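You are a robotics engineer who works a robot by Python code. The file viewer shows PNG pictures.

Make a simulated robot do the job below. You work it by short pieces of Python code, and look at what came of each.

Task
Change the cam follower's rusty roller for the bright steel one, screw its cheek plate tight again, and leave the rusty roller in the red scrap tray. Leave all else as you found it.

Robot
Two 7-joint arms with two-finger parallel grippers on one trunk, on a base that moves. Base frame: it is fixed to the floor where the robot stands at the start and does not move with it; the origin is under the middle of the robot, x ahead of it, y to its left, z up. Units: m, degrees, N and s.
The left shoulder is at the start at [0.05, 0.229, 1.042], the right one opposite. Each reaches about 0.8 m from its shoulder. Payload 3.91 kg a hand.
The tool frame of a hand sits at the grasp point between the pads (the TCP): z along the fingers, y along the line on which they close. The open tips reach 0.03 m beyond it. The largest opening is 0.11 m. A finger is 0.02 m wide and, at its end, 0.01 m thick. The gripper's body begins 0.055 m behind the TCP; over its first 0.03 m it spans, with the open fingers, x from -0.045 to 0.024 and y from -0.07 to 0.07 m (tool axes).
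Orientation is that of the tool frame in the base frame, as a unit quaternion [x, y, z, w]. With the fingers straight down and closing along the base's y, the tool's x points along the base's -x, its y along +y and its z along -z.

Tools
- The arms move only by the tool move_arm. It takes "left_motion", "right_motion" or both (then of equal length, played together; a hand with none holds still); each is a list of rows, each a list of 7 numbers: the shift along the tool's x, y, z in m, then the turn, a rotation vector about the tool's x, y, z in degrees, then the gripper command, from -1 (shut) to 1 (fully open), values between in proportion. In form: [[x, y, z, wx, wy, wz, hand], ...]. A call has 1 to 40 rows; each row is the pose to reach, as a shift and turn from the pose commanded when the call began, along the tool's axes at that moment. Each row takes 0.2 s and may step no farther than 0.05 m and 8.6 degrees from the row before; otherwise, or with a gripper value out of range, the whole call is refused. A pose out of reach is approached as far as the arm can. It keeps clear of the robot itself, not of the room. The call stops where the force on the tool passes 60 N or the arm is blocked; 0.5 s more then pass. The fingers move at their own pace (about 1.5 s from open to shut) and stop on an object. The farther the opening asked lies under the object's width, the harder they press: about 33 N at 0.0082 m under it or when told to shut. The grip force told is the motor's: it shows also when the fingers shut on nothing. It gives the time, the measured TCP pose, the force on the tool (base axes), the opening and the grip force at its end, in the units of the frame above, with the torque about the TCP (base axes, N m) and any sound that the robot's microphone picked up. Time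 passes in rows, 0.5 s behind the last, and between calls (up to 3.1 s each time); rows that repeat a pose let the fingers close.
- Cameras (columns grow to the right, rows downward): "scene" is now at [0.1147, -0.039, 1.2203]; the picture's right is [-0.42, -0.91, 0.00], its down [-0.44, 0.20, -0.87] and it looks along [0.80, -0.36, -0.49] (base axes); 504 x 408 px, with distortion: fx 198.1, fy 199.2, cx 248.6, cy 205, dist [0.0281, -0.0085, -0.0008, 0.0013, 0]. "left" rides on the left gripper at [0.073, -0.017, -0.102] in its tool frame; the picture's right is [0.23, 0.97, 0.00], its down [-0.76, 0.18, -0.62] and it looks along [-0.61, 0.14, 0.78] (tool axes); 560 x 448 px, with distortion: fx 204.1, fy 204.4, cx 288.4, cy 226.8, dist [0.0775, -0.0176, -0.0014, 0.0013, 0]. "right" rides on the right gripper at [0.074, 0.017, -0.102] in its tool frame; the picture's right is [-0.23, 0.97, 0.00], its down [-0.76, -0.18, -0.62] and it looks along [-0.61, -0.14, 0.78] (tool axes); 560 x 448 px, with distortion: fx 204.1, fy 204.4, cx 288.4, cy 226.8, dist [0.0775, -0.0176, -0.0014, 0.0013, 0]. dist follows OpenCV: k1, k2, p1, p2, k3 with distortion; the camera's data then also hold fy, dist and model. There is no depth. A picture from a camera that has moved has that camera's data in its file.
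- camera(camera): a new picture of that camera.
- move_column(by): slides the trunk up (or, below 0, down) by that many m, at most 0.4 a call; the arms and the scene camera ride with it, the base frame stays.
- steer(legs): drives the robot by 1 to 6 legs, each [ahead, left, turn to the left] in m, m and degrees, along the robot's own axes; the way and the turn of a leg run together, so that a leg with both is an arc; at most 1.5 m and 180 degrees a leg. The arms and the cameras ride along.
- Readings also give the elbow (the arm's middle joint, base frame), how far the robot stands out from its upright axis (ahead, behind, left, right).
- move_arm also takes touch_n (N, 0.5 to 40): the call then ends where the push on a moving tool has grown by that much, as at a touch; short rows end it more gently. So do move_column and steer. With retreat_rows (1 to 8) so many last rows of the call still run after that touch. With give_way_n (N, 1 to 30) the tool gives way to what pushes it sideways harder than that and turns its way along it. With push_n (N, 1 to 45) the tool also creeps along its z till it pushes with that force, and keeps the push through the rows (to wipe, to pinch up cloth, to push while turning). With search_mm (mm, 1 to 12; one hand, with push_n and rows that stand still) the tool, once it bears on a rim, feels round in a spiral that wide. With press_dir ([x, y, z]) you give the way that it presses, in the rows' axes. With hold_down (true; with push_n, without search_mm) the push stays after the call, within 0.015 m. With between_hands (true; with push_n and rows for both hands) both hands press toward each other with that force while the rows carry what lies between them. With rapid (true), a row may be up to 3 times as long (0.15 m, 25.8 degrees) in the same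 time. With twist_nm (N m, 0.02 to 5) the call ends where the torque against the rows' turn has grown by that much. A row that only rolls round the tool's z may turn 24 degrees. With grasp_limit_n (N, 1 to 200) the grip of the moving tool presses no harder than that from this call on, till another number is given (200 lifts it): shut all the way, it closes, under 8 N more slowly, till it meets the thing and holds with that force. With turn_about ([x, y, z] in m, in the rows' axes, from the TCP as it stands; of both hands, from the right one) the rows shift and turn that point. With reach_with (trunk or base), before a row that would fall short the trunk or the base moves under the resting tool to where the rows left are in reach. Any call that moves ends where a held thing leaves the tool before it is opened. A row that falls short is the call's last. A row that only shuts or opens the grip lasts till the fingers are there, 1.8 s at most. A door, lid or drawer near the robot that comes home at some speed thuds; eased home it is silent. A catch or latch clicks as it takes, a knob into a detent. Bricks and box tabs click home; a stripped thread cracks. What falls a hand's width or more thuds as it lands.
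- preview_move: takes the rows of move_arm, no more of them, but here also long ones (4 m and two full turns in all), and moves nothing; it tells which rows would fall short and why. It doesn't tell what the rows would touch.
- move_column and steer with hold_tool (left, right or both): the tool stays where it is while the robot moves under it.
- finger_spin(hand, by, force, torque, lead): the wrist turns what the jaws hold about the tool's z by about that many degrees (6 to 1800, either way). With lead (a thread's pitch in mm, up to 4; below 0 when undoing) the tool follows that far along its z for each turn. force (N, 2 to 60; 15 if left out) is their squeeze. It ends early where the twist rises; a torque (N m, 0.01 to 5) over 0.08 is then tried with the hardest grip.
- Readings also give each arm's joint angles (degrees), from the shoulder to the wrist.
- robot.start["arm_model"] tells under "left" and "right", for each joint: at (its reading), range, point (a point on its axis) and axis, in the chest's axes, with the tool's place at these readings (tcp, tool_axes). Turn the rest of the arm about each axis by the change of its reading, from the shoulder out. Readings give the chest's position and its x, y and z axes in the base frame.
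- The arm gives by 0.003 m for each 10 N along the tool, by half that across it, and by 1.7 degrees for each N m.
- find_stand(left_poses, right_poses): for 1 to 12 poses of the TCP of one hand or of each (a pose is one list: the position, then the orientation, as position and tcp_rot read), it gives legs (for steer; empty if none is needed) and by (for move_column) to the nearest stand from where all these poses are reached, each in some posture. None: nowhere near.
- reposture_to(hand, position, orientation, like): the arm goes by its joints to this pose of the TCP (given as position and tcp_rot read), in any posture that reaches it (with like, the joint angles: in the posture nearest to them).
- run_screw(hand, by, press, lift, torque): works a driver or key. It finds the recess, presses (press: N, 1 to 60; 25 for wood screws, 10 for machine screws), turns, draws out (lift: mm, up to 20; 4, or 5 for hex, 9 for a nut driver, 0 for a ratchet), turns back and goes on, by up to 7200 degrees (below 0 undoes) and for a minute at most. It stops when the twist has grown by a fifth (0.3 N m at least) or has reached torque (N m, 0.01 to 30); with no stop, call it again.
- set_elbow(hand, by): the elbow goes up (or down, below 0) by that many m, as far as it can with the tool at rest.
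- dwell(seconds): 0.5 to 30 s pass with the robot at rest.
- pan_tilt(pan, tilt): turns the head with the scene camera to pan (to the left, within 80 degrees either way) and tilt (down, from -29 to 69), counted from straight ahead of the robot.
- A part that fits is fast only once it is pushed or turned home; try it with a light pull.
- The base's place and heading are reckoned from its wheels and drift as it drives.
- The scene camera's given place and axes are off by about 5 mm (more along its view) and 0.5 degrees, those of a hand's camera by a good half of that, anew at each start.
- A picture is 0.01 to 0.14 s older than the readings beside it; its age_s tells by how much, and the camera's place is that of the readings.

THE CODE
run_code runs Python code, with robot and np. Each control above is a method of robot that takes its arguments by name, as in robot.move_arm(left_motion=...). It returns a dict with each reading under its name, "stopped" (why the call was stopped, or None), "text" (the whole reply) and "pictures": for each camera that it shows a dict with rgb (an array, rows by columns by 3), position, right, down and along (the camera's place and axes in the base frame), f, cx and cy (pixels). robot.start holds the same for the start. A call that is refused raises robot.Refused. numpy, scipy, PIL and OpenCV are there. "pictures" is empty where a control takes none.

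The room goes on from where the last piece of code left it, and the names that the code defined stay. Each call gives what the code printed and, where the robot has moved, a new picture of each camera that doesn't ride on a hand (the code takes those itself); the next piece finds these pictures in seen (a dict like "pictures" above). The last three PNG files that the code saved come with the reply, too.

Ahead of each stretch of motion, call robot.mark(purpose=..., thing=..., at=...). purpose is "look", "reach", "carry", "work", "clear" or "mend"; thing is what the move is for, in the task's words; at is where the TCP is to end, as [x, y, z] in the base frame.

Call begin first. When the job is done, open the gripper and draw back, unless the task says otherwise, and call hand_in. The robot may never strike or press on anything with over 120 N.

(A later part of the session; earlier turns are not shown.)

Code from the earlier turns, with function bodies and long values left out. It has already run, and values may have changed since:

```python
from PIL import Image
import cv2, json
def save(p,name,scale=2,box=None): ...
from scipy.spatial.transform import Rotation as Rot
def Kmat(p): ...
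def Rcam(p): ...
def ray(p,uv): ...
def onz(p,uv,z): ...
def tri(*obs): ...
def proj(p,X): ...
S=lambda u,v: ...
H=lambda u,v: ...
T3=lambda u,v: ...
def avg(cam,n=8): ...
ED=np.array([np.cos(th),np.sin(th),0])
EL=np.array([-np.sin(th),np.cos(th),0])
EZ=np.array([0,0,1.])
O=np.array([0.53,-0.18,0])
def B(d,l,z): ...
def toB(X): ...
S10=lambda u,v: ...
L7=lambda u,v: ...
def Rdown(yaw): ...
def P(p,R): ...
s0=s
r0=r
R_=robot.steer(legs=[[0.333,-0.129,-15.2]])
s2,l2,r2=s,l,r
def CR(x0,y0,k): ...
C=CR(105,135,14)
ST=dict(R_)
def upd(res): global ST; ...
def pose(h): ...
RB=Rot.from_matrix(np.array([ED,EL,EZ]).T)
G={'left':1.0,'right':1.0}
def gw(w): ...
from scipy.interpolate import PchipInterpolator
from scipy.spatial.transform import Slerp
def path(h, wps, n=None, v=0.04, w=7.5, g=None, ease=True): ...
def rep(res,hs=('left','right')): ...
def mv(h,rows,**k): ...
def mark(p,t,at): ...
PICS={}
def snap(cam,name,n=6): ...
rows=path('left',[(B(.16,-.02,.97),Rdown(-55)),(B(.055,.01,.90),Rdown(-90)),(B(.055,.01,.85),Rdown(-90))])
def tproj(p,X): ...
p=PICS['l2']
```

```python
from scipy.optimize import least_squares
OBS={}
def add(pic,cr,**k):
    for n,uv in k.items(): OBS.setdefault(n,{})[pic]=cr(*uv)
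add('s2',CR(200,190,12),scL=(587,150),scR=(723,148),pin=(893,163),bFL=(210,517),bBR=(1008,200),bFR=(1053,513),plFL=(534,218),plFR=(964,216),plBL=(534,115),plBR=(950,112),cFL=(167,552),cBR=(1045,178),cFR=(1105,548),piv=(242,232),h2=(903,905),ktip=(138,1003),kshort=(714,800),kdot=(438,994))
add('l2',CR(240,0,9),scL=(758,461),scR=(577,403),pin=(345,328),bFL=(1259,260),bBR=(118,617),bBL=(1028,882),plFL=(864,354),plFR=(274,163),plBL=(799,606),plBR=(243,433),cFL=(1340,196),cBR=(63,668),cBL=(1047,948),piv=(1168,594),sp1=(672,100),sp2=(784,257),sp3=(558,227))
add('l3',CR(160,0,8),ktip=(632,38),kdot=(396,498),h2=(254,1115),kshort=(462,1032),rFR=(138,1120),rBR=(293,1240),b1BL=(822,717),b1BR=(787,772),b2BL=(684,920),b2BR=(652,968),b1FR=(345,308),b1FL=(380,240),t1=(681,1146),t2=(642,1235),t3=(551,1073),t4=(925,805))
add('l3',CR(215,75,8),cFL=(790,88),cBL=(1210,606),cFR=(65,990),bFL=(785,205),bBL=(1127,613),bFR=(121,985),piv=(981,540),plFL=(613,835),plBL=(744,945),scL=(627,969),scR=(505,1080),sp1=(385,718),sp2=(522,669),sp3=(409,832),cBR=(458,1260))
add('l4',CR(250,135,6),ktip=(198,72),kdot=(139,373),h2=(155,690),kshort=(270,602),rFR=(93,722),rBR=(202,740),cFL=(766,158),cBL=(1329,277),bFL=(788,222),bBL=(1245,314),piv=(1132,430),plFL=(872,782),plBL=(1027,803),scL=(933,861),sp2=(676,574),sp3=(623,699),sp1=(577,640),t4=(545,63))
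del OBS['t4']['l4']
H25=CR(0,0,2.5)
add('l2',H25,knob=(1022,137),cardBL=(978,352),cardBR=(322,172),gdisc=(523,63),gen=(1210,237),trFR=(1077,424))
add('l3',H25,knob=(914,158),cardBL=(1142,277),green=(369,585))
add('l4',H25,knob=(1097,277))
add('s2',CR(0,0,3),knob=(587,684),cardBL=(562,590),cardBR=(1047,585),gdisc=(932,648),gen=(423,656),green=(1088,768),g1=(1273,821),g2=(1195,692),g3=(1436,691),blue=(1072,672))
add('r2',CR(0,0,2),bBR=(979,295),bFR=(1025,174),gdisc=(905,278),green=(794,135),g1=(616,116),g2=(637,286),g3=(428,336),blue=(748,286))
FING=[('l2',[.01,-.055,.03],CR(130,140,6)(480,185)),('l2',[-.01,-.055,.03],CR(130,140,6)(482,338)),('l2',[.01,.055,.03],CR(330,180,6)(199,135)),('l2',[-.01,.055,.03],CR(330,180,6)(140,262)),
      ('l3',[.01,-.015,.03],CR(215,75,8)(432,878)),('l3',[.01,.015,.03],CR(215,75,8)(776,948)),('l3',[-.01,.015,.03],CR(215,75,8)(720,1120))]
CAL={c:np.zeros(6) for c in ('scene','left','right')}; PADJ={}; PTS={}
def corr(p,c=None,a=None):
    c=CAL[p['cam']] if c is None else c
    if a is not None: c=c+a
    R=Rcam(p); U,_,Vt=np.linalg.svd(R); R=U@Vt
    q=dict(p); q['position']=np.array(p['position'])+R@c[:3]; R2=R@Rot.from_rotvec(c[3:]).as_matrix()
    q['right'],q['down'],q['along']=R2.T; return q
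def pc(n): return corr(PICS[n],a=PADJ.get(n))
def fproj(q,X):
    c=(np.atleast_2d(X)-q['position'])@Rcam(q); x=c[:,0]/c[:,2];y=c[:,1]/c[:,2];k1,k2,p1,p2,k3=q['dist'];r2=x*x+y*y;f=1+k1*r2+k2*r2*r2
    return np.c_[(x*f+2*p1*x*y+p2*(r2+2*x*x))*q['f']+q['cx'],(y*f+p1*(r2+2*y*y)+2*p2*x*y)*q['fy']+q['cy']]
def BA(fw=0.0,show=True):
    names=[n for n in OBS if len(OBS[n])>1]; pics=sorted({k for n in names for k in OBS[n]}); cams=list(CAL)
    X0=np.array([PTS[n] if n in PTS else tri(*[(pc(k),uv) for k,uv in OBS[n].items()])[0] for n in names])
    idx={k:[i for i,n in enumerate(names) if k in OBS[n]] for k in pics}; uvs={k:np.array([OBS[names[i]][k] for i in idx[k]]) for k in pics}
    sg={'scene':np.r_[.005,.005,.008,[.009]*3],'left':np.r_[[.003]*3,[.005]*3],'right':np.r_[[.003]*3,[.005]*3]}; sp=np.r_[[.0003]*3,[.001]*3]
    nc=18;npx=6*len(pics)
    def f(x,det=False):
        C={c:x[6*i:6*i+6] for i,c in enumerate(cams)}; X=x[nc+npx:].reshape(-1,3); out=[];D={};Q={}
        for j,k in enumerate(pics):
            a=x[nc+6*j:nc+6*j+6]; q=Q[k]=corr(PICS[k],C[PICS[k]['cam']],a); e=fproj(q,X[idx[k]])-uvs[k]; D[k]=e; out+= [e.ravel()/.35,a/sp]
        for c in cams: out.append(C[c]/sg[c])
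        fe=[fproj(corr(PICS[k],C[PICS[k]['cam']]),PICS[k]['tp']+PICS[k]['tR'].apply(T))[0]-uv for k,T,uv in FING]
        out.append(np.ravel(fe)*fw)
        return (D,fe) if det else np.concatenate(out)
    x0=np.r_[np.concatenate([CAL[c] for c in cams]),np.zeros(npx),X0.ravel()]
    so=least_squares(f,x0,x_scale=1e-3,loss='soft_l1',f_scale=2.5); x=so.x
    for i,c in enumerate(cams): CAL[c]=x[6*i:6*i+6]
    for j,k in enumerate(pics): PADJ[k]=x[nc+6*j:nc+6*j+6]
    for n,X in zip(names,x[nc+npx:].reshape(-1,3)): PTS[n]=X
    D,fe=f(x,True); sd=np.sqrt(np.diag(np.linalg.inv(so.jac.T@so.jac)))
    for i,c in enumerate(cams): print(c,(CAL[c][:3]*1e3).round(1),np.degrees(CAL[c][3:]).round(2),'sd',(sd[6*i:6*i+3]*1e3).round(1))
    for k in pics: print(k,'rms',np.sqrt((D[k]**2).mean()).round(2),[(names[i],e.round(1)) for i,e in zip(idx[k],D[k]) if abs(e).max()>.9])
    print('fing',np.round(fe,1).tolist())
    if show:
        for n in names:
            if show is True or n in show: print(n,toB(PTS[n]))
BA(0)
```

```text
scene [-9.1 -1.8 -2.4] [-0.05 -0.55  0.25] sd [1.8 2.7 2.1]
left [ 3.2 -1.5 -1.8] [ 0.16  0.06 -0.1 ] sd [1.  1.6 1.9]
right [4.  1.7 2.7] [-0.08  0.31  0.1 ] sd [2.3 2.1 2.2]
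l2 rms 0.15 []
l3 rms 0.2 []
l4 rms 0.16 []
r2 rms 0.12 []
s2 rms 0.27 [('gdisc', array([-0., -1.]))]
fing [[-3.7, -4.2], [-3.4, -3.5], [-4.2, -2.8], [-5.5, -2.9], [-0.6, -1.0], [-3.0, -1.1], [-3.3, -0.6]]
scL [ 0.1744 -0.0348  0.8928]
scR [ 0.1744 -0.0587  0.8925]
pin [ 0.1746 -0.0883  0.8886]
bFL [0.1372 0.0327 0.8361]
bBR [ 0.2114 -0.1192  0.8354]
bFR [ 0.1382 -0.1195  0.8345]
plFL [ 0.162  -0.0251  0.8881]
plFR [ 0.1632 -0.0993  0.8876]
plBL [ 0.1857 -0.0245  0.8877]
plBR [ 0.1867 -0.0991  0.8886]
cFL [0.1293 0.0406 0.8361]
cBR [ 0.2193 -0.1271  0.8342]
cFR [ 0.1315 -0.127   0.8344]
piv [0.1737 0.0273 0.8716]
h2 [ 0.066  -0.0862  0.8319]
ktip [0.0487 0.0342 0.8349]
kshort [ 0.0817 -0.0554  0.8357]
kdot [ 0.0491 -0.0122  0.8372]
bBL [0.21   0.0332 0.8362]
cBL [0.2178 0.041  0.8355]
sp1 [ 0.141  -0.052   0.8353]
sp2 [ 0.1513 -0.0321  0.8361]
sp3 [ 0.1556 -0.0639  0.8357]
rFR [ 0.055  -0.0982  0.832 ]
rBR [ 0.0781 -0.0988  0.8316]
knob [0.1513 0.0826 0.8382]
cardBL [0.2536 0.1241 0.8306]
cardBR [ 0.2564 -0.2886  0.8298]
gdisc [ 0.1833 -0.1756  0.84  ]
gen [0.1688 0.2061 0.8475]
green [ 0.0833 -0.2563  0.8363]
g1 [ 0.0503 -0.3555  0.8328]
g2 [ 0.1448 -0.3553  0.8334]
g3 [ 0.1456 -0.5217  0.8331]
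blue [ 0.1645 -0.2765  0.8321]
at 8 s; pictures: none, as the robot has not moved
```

```python
BA(1.2,show=('scL','scR','pin','ktip','kdot','kshort','h2','cFL'))
def ortho(n,d0,d1,l0,l1,z,res=.0002):
    q=pc(n) if isinstance(n,str) else n
    dd,ll=np.meshgrid(np.arange(d1,d0,-res),np.arange(l1,l0,-res),indexing='ij')
    X=O+dd.reshape(-1,1)*ED+ll.reshape(-1,1)*EL+z*EZ; uv=fproj(q,X).astype(np.float32).reshape(*dd.shape,2)
    return cv2.remap(q['rgb'],uv[...,0],uv[...,1],cv2.INTER_CUBIC)
def hp(a):
    a=a.astype(np.float32).mean(2); a=np.log(a+5); return cv2.GaussianBlur(a,(0,0),1.5)-cv2.GaussianBlur(a,(0,0),8)
for z in np.arange(.818,.832,.001):
    a,b=[hp(ortho(n,.065,.125,.02,.06,z,.0004)) for n in ('l3','l4')]; print(round(z,3),np.corrcoef(a.ravel(),b.ravel())[0,1].round(2),end='; ')
print()
o,d=ray(s0,CR(75,175,10)(203,70)); b=toB(onz(pc('s2'),T3(165,692),.835)); t=(b[1]-.006-toB(o)[1])/(d@EL); print('camshaft',b,toB(o+t*d))
Image.fromarray(np.vstack([ortho(n,.02,.11,-.11,.06,.835,.00015) for n in ('l3','l4')])).save('o.png')
print(toB(onz(pc('s2'),C(946,303),.836)))
```

```text
scene [-7.9  1.2 -3.7] [-0.08 -0.55  0.48] sd [1.6 2.3 1.1]
left [ 0.9 -2.9 -0.8] [0.33 0.02 0.18] sd [0.6 0.4 0.7]
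right [ 1.2 -0.6  2.1] [0.04 0.13 0.15] sd [1.9 1.8 1.8]
l2 rms 0.17 []
l3 rms 0.21 []
l4 rms 0.17 []
r2 rms 0.13 []
s2 rms 0.27 [('gdisc', array([-0., -1.]))]
fing [[-0.8, -1.4], [-0.7, -0.8], [-0.6, -0.9], [-2.1, -0.9], [2.5, 1.4], [0.3, 1.1], [-0.3, 1.6]]
scL [ 0.173  -0.0362  0.8898]
scR [ 0.1729 -0.0601  0.8893]
pin [ 0.173  -0.0898  0.8852]
cFL [0.1278 0.0402 0.8328]
h2 [ 0.0635 -0.0872  0.8283]
ktip [0.0466 0.0341 0.8315]
kshort [ 0.0795 -0.0562  0.8322]
kdot [ 0.0468 -0.0127  0.8337]
0.818 0.17; 0.819 0.21; 0.82 0.23; 0.821 0.24; 0.822 0.23; 0.823 0.2; 0.824 0.16; 0.825 0.12; 0.826 0.08; 0.827 0.05; 0.828 0.02; 0.829 -0.01; 0.83 -0.03; 0.831 -0.04; 0.832 -0.05; 
camshaft [0.1441 0.388  0.835 ] [0.1715 0.382  0.9961]
[0.4181 0.2026 0.836 ]
at 8 s; pictures: o.png
```

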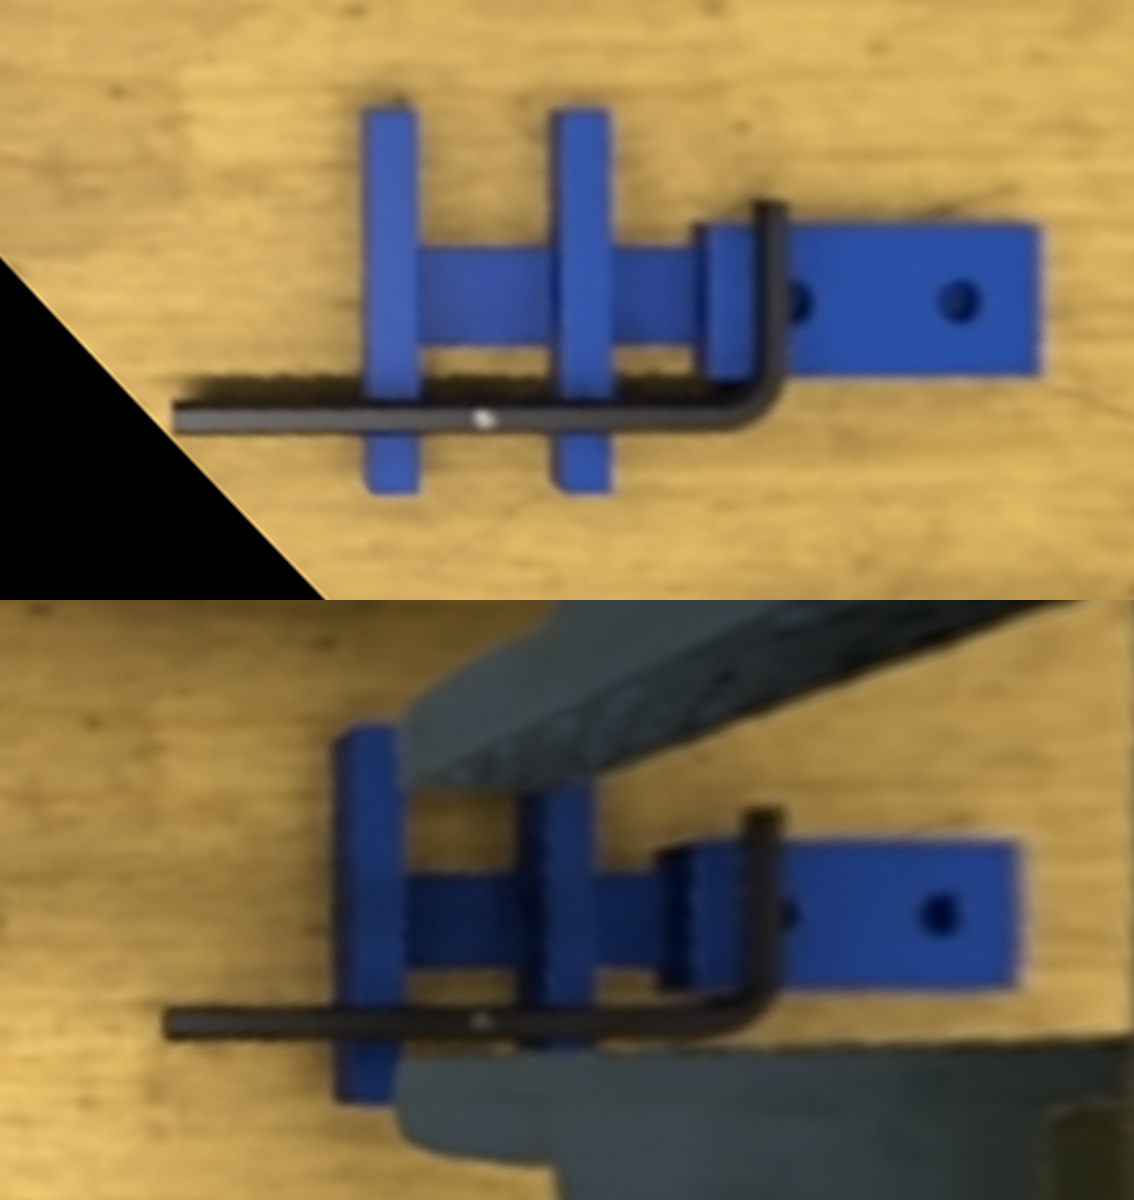

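```python
KEYP=B(.0467,.0195,.8548)
mark('reach','hex key',KEYP)
mv('left',path('left',[(B(.0467,.0195,.872),Rdown(-90)),(KEYP,Rdown(-90))],v=.012,g=gw(.02)),touch_n=6)
snap('left','l5'); save(PICS['l5'],'l.png',2.5); save(PICS['l5'],'l2.png',8,(215,130,365,270))
```

```text
t 10.6 stopped None
left [0.0474 0.0201 0.8546] x [-0.0017  1.     -0.0048] z [-0.0036 -0.0048 -1.    ] w 0.0197 0.0 F [ 1.  -0.5 -0.4] M [-0.04 -0.   -0.01] 
   q [93.8, 28.9, -93.0, 136.0, 91.6, -86.5, 16.9] elbow [0.1149 0.3155 1.0591]
  >> left joints allow a turn about the tool's z of: [180.0, -150.0]
at 11 s; pictures: scene, l.png, l2.png
```

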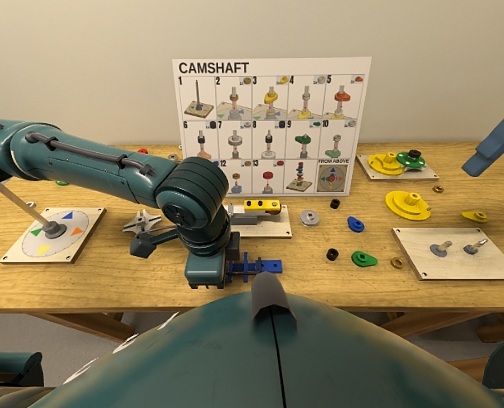

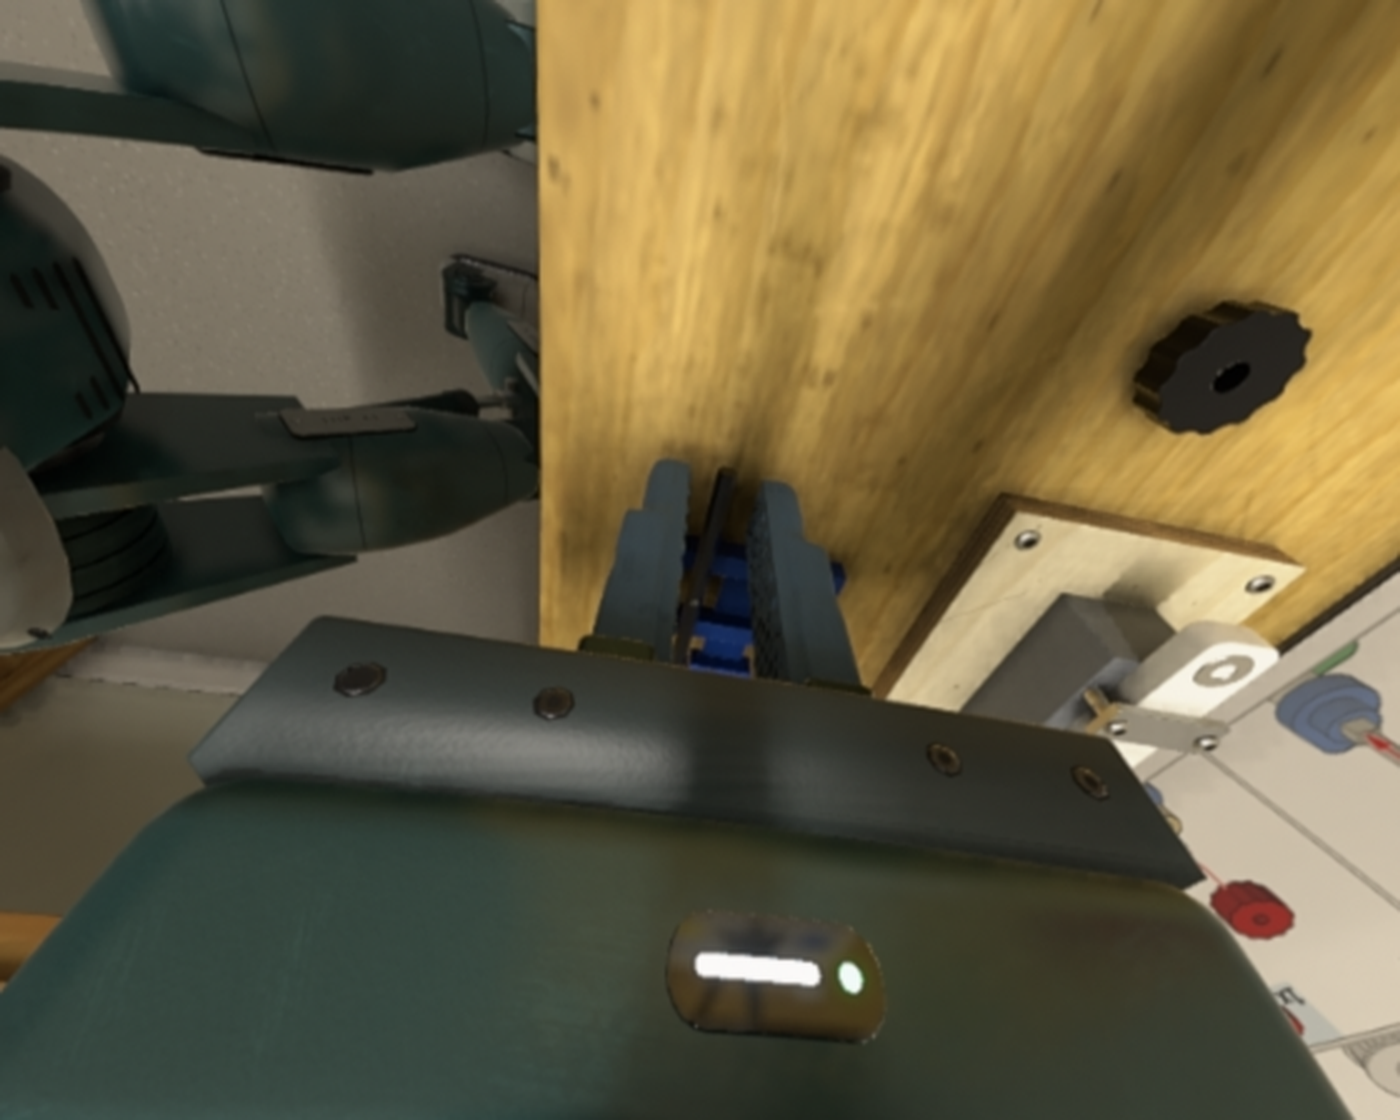

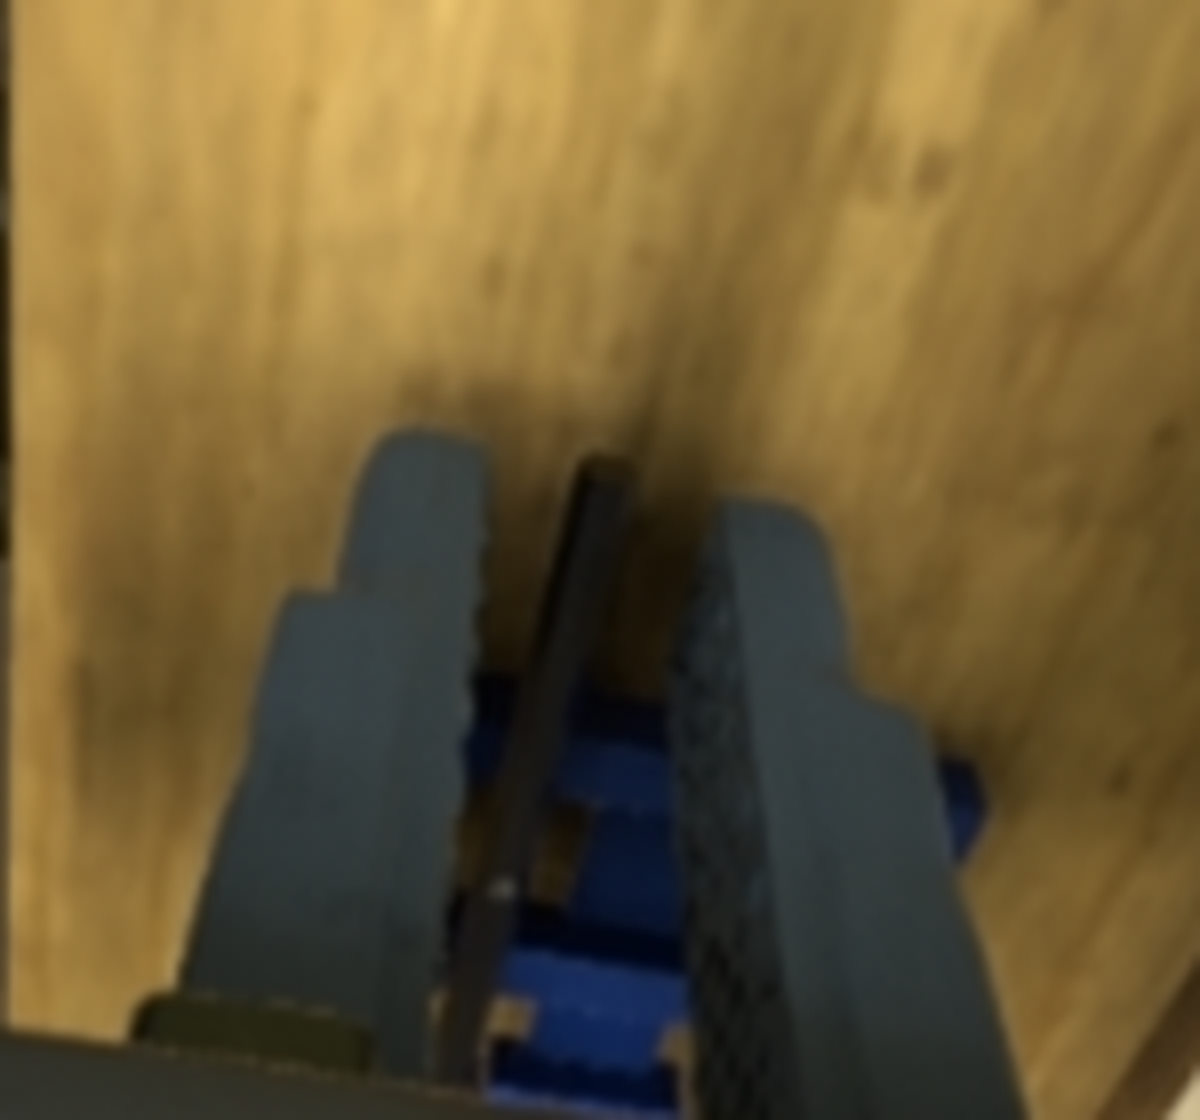

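```python
add('l5',CR(215,130,8),ktip=(607,468),kdot=(502,887))
add('l5',H25,bFL=(1027,539),bBL=(1260,584),cFL=(1016,512),cBL=(1305,568),piv=(1223,670),knob=(1231,376))
KEY_PICK=pose('left')
mv('left',[[0,0,0,0,0,0,-1]])
snap('left','l6'); save(PICS['l6'],'l.png',6,(215,130,365,270))
mark('carry','hex key',KEYP+[0,0,.09])
res=upd(robot.move_column(by=.09)); rep(res); print(res['chest position'])
snap('left','l7'); save(PICS['l7'],'l2.png',6,(215,130,365,270))
snap('scene','s7'); save(PICS['s7'],'s.png',6,(150,180,330,320))
```

```text
t 11.1 stopped None
left [0.0473 0.0202 0.8545] x [-0.0017  1.     -0.0048] z [-0.0036 -0.0048 -1.    ] w 0.0043 33.0 F [-0.1  0.2  0.5] M [-0.02 -0.01 -0.03] 
   q [93.8, 28.9, -93.0, 136.0, 91.6, -86.5, 16.9] elbow [0.1149 0.3155 1.0591]
  >> left joints allow a turn about the tool's z of: [180.0, -150.0]
t 12.8 stopped None
left [0.0467 0.0194 0.9428] x [-0.0017  1.     -0.0032] z [-0.0024 -0.0032 -1.    ] w 0.0043 33.2 F [-0.6 -1.3 -0.5] M [0.02 0.01 0.01] 
   q [93.8, 28.9, -93.1, 135.9, 91.5, -86.5, 16.9] elbow [0.1142 0.3131 1.1494]
right [ 0.1138 -0.4003  1.1358] x [-1.     -0.0042 -0.    ] z [ 0.  0. -1.] w 0.1098 0.1 F [-0.9 -0.4 -0.7] M [0.04 0.   0.03] 
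   q [-1.3, 116.5, 24.7, 115.3, -56.0, 97.3, -146.2] elbow [-0.1424 -0.5508  1.2781]
[0.3102, -0.1707, 1.1325]
at 13 s; pictures: scene, l.png, l2.png, s.png
```

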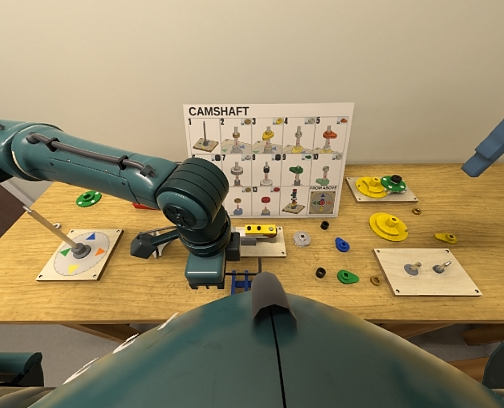

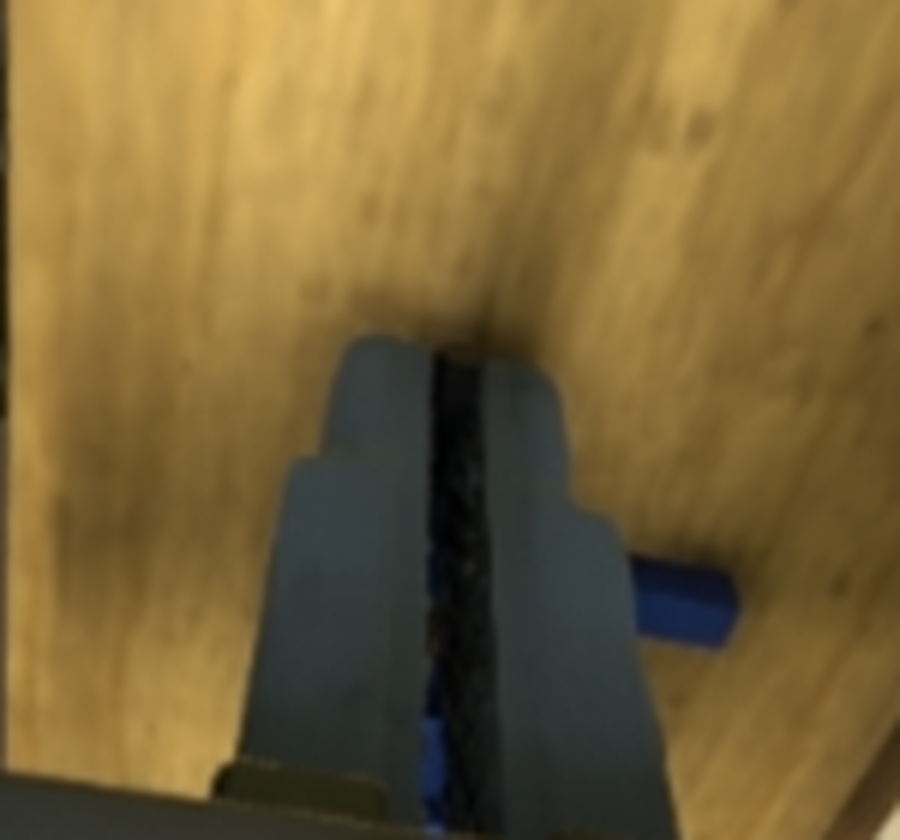

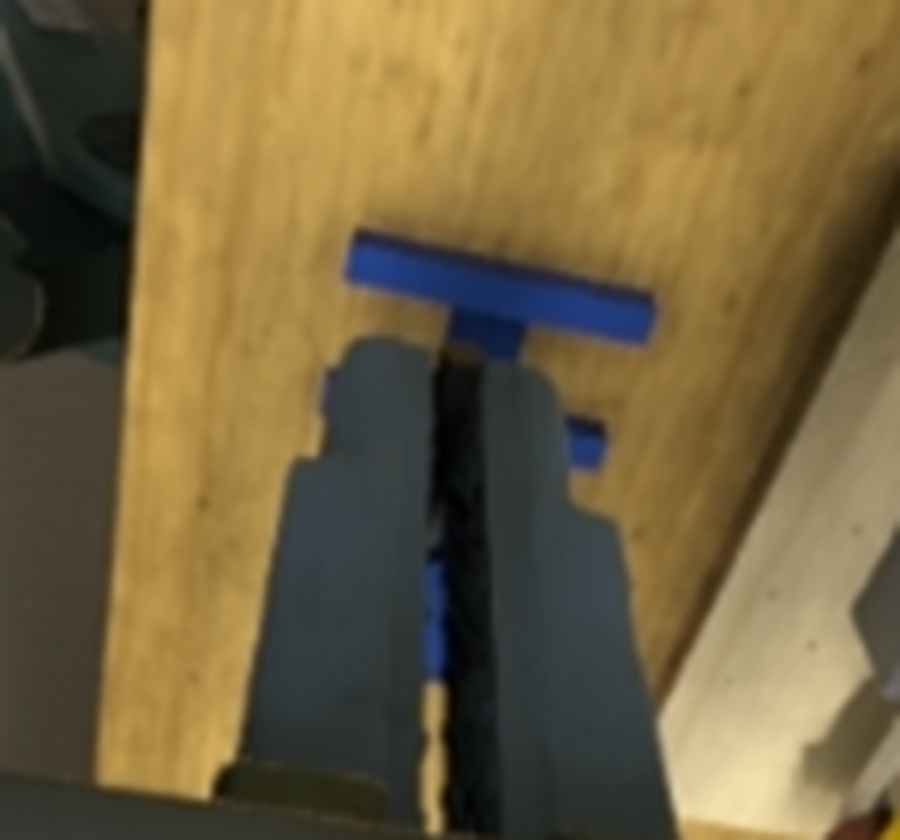

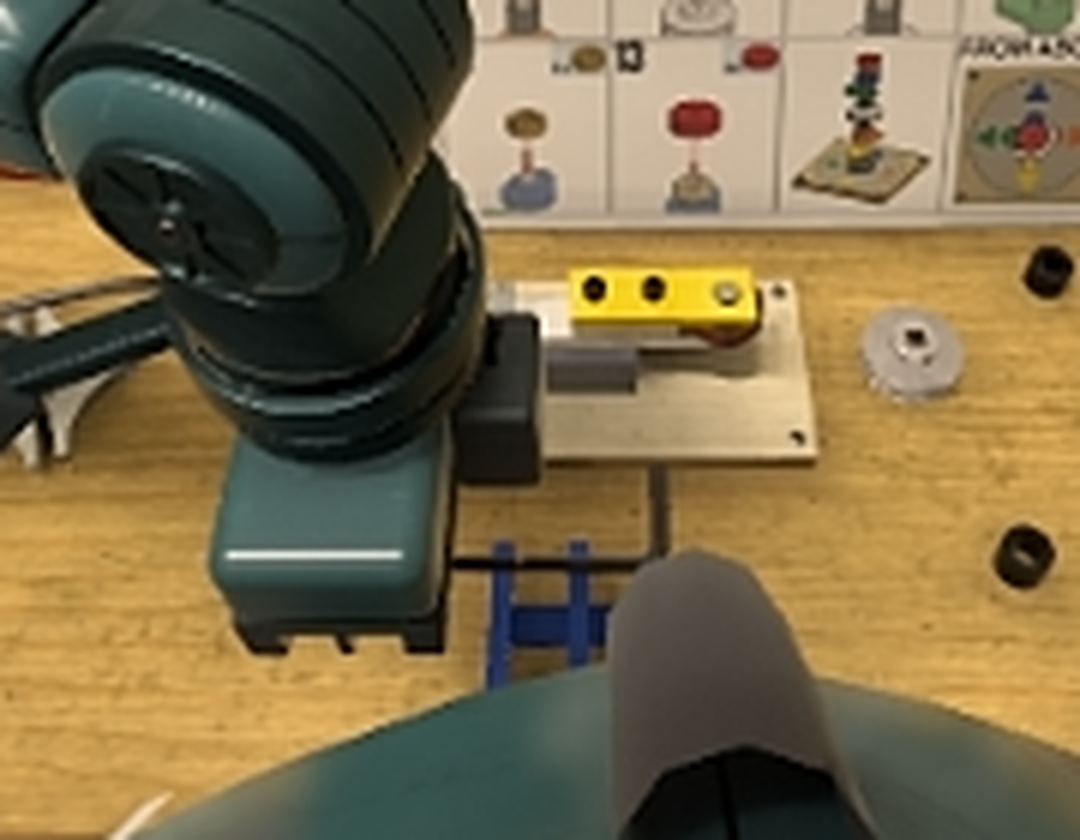

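```python
add('s7',CR(150,180,6),scL=(594,285),scR=(654,285),pin=(727,291),bBR=(779,292),bFR=(797,436),cFR=(817,457),cBR=(795,282),plFR=(755,316),plBR=(750,268),plBL=(571,269))
RLH=RB*Rot.from_matrix(np.array([[0,0,-1],[1,0,0],[0,-1,0.]]).T)
PLH=B(.15,-.04,1.02)
def both(wl,wr,gl=None,gr=None,**k):
    n=max(len(path('left',wl,**k)),len(path('right',wr,**k)))
    return path('left',wl,n=n,g=gl,**k),path('right',wr,n=n,g=gr,**k)
def mv2(a,b,**k):
    res=upd(robot.move_arm(left_motion=a,right_motion=b,**k)); G['left']=a[-1][6];G['right']=b[-1][6]; rep(res); return res
a,b=both([(PLH,RLH)],[(B(.14,-.15,1.17),Rdown(0))],gr=gw(.035))
t=robot.preview_move(left_motion=a,right_motion=b)['text']; print(t)
if t.count('every row is in reach')>=1 and 'short' not in t:
    mark('carry','hex key',PLH)
    mv2(a,b)
    snap('right','r8'); save(PICS['r8'],'r.png',2.5)
    snap('scene','s8'); save(PICS['s8'],'s.png',2.5)
    snap('left','l8'); save(PICS['l8'],'l.png',2.5)
```

```text
every row is in reach
t 16.6 stopped None
left [ 0.1496 -0.0395  1.0212] x [-0.0017 -0.0022 -1.    ] z [ 0.0002 -1.      0.0022] w 0.0043 32.9 F [-0.2 -0.1 -0.5] M [-0.   -0.02  0.02] 
   q [41.5, 48.0, -55.8, 120.9, 133.5, -31.2, -69.5] elbow [-0.0095  0.3964  0.9765]
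right [ 0.1417 -0.1519  1.1724] x [-1.      0.0077 -0.0017] z [ 0.0017  0.0022 -1.    ] w 0.0348 0.0 F [-0.1 -0.3  0.6] M [ 0.01  0.   -0.02] 
   q [-52.6, 146.7, 89.4, 105.2, -54.1, 100.2, -104.4] elbow [ 0.0485 -0.4271  1.296 ]
  >> left joints allow a turn about the tool's z of: [120.0, -260.0]
  >> right joints allow a turn about the tool's z of: [0.0, 0.0]
at 17 s; pictures: scene, r.png, s.png, l.png
```

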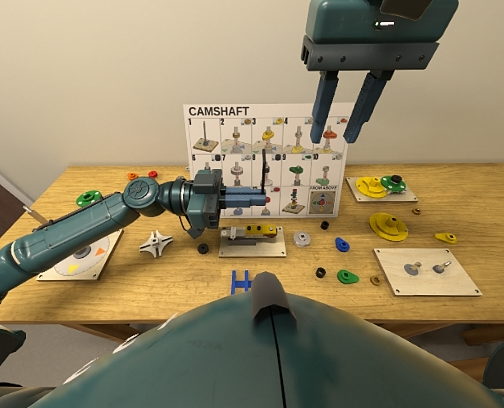

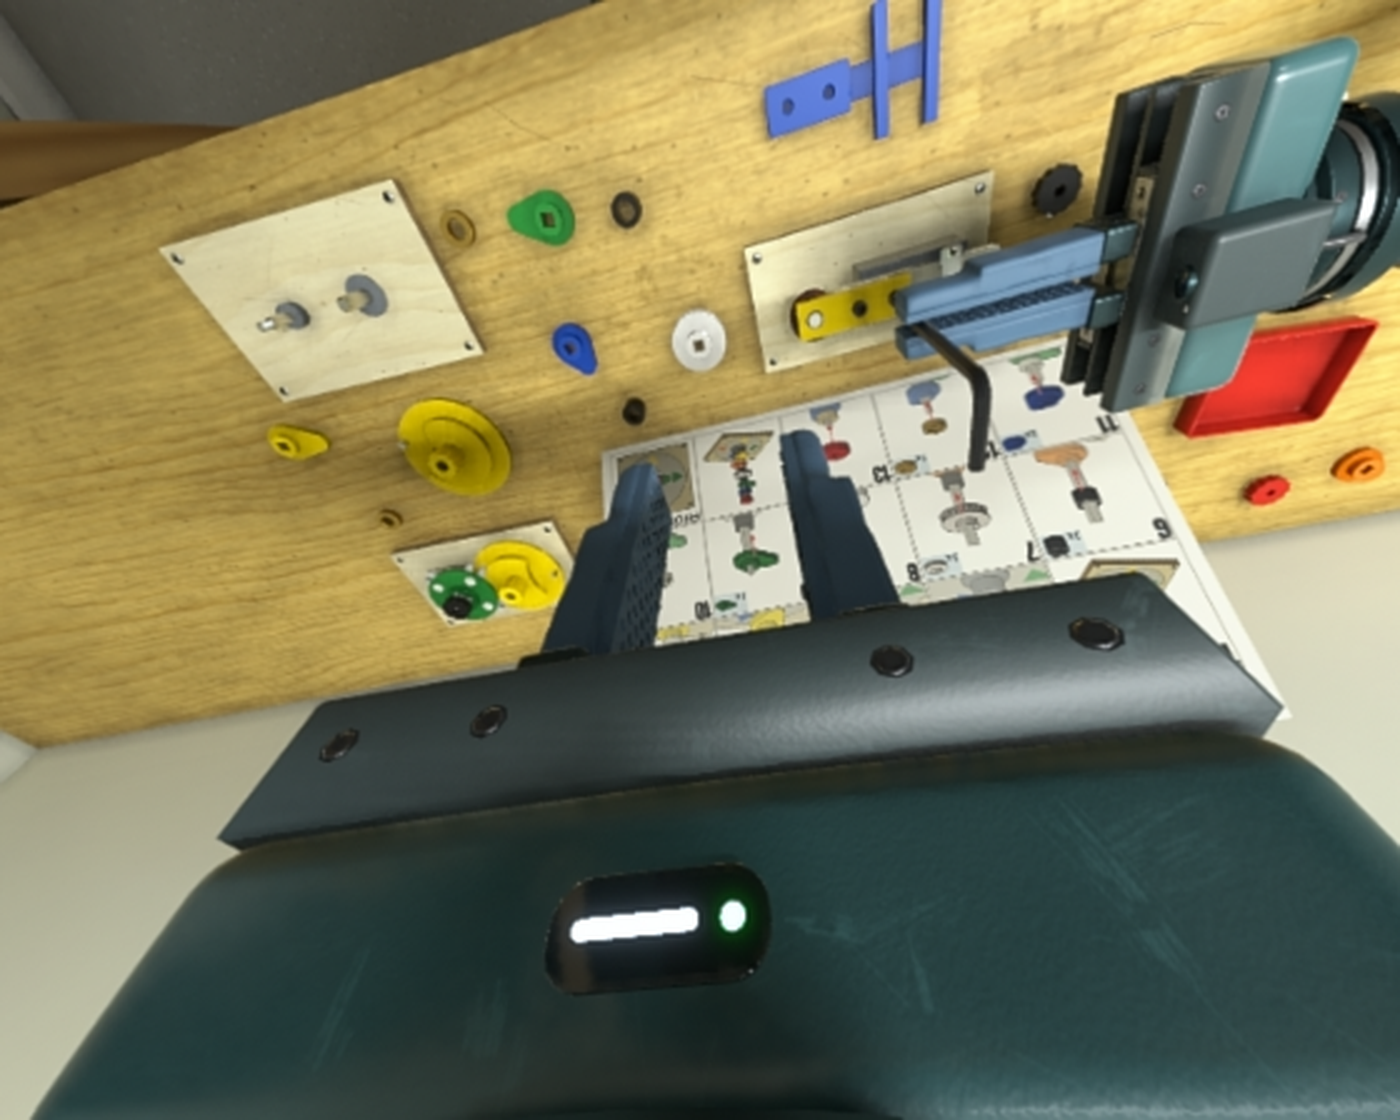

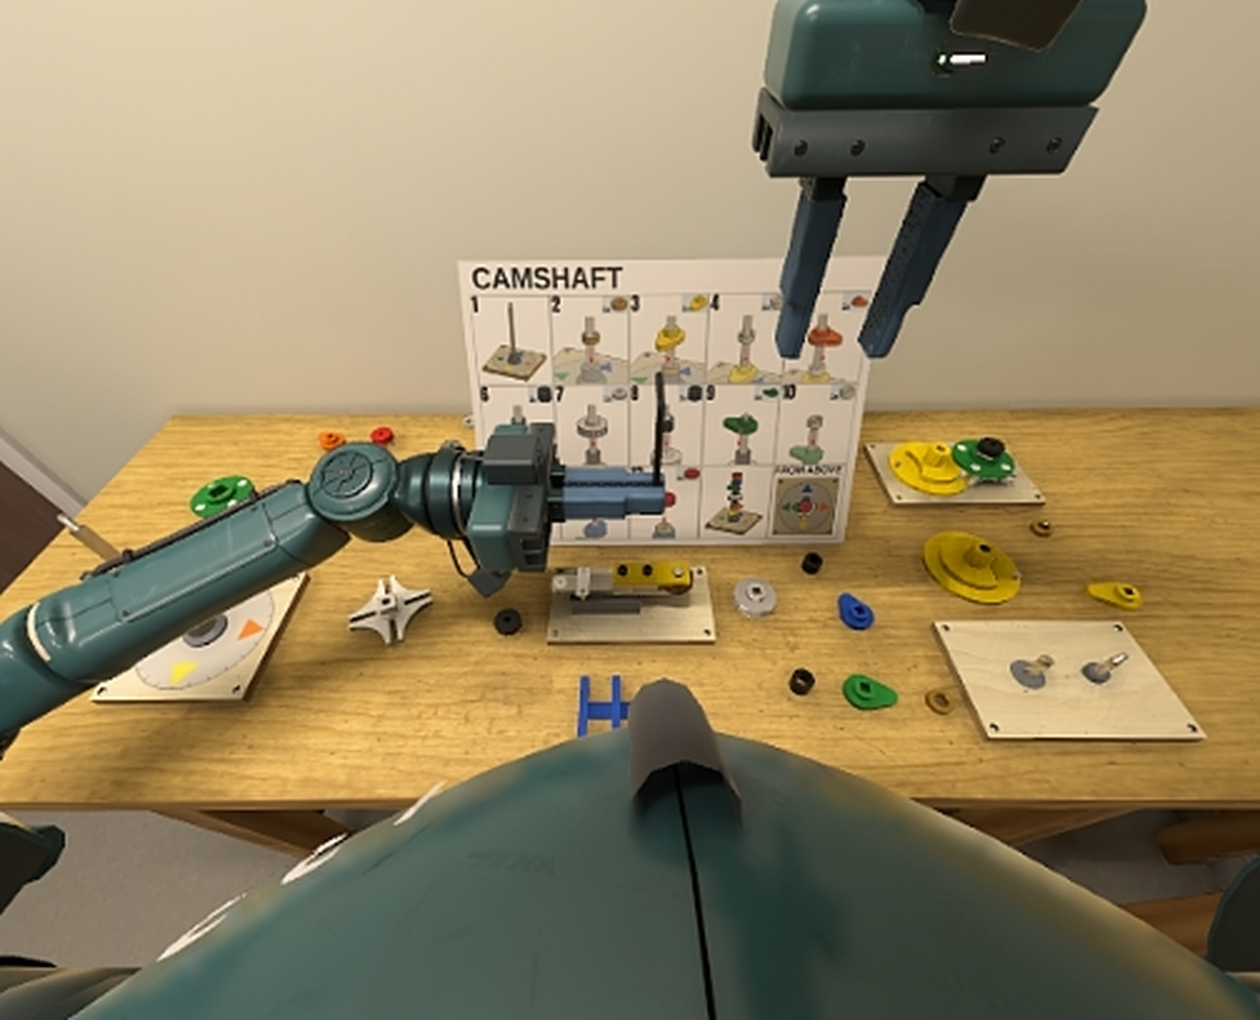

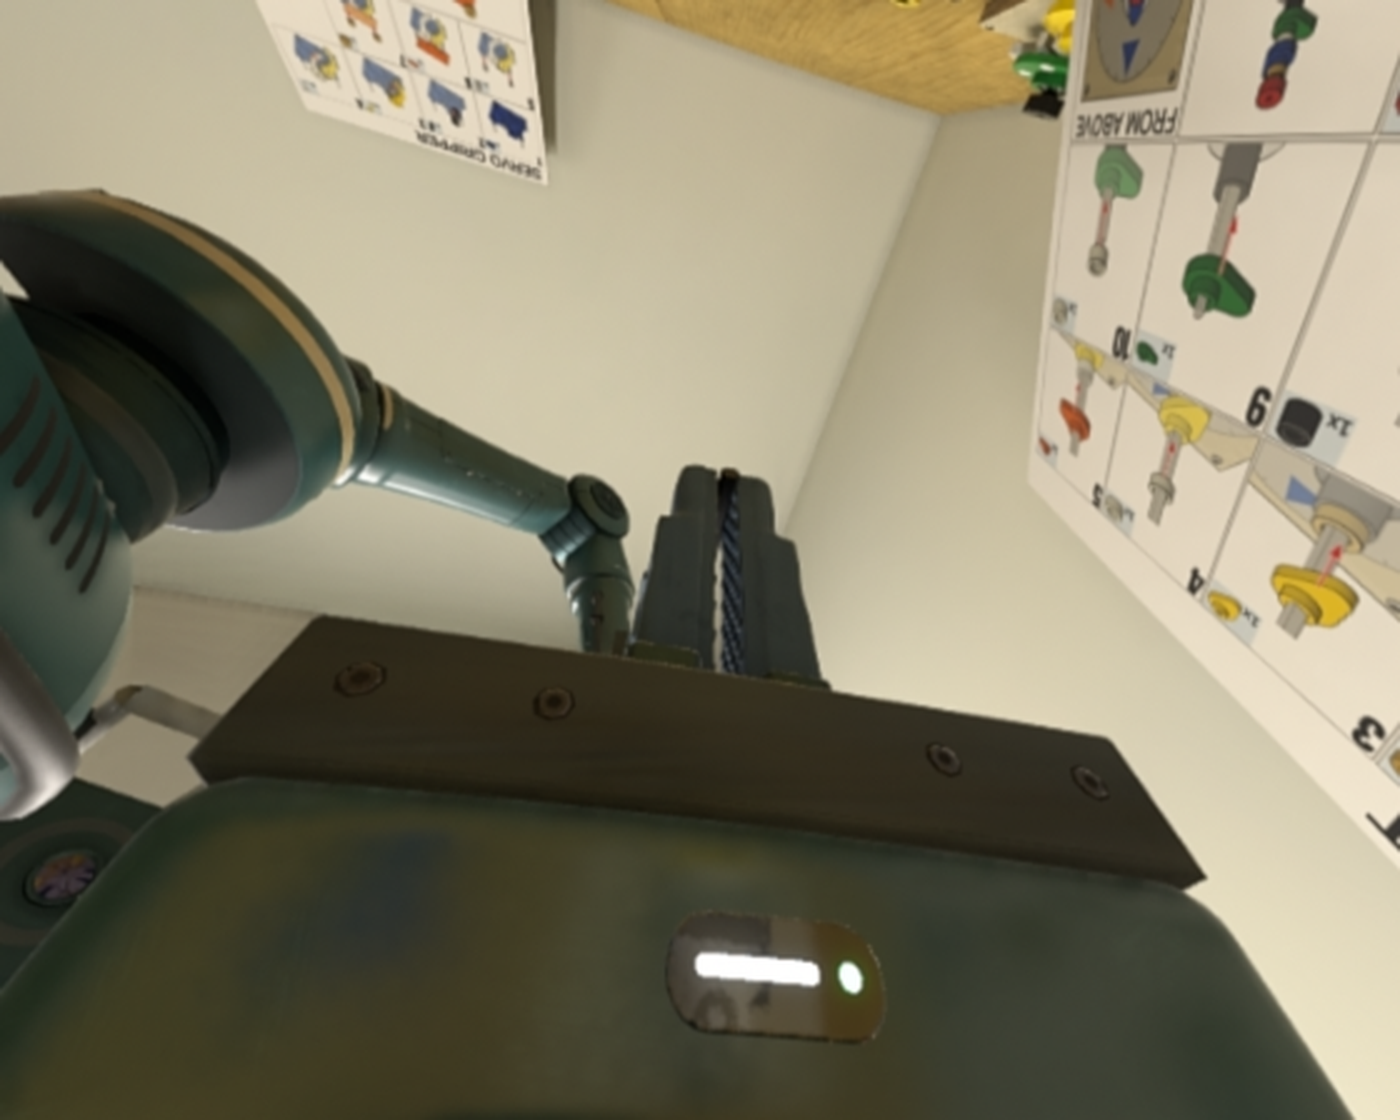

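```python
save(PICS['r8'],'r.png',7,(235,0,435,215))
save(PICS['s8'],'s.png',8,(210,120,370,265))
im=Image.new('RGB',(1280,720)); p=Image.fromarray(r0['rgb'])
im.paste(p.crop((170,175,250,265)).resize((640,720),Image.LANCZOS),(0,0)); im.paste(p.crop((345,140,425,230)).resize((640,720),Image.LANCZOS),(640,0)); im.save('f.png')
```

```text
at 17 s; pictures: r.png, s.png, f.png
```

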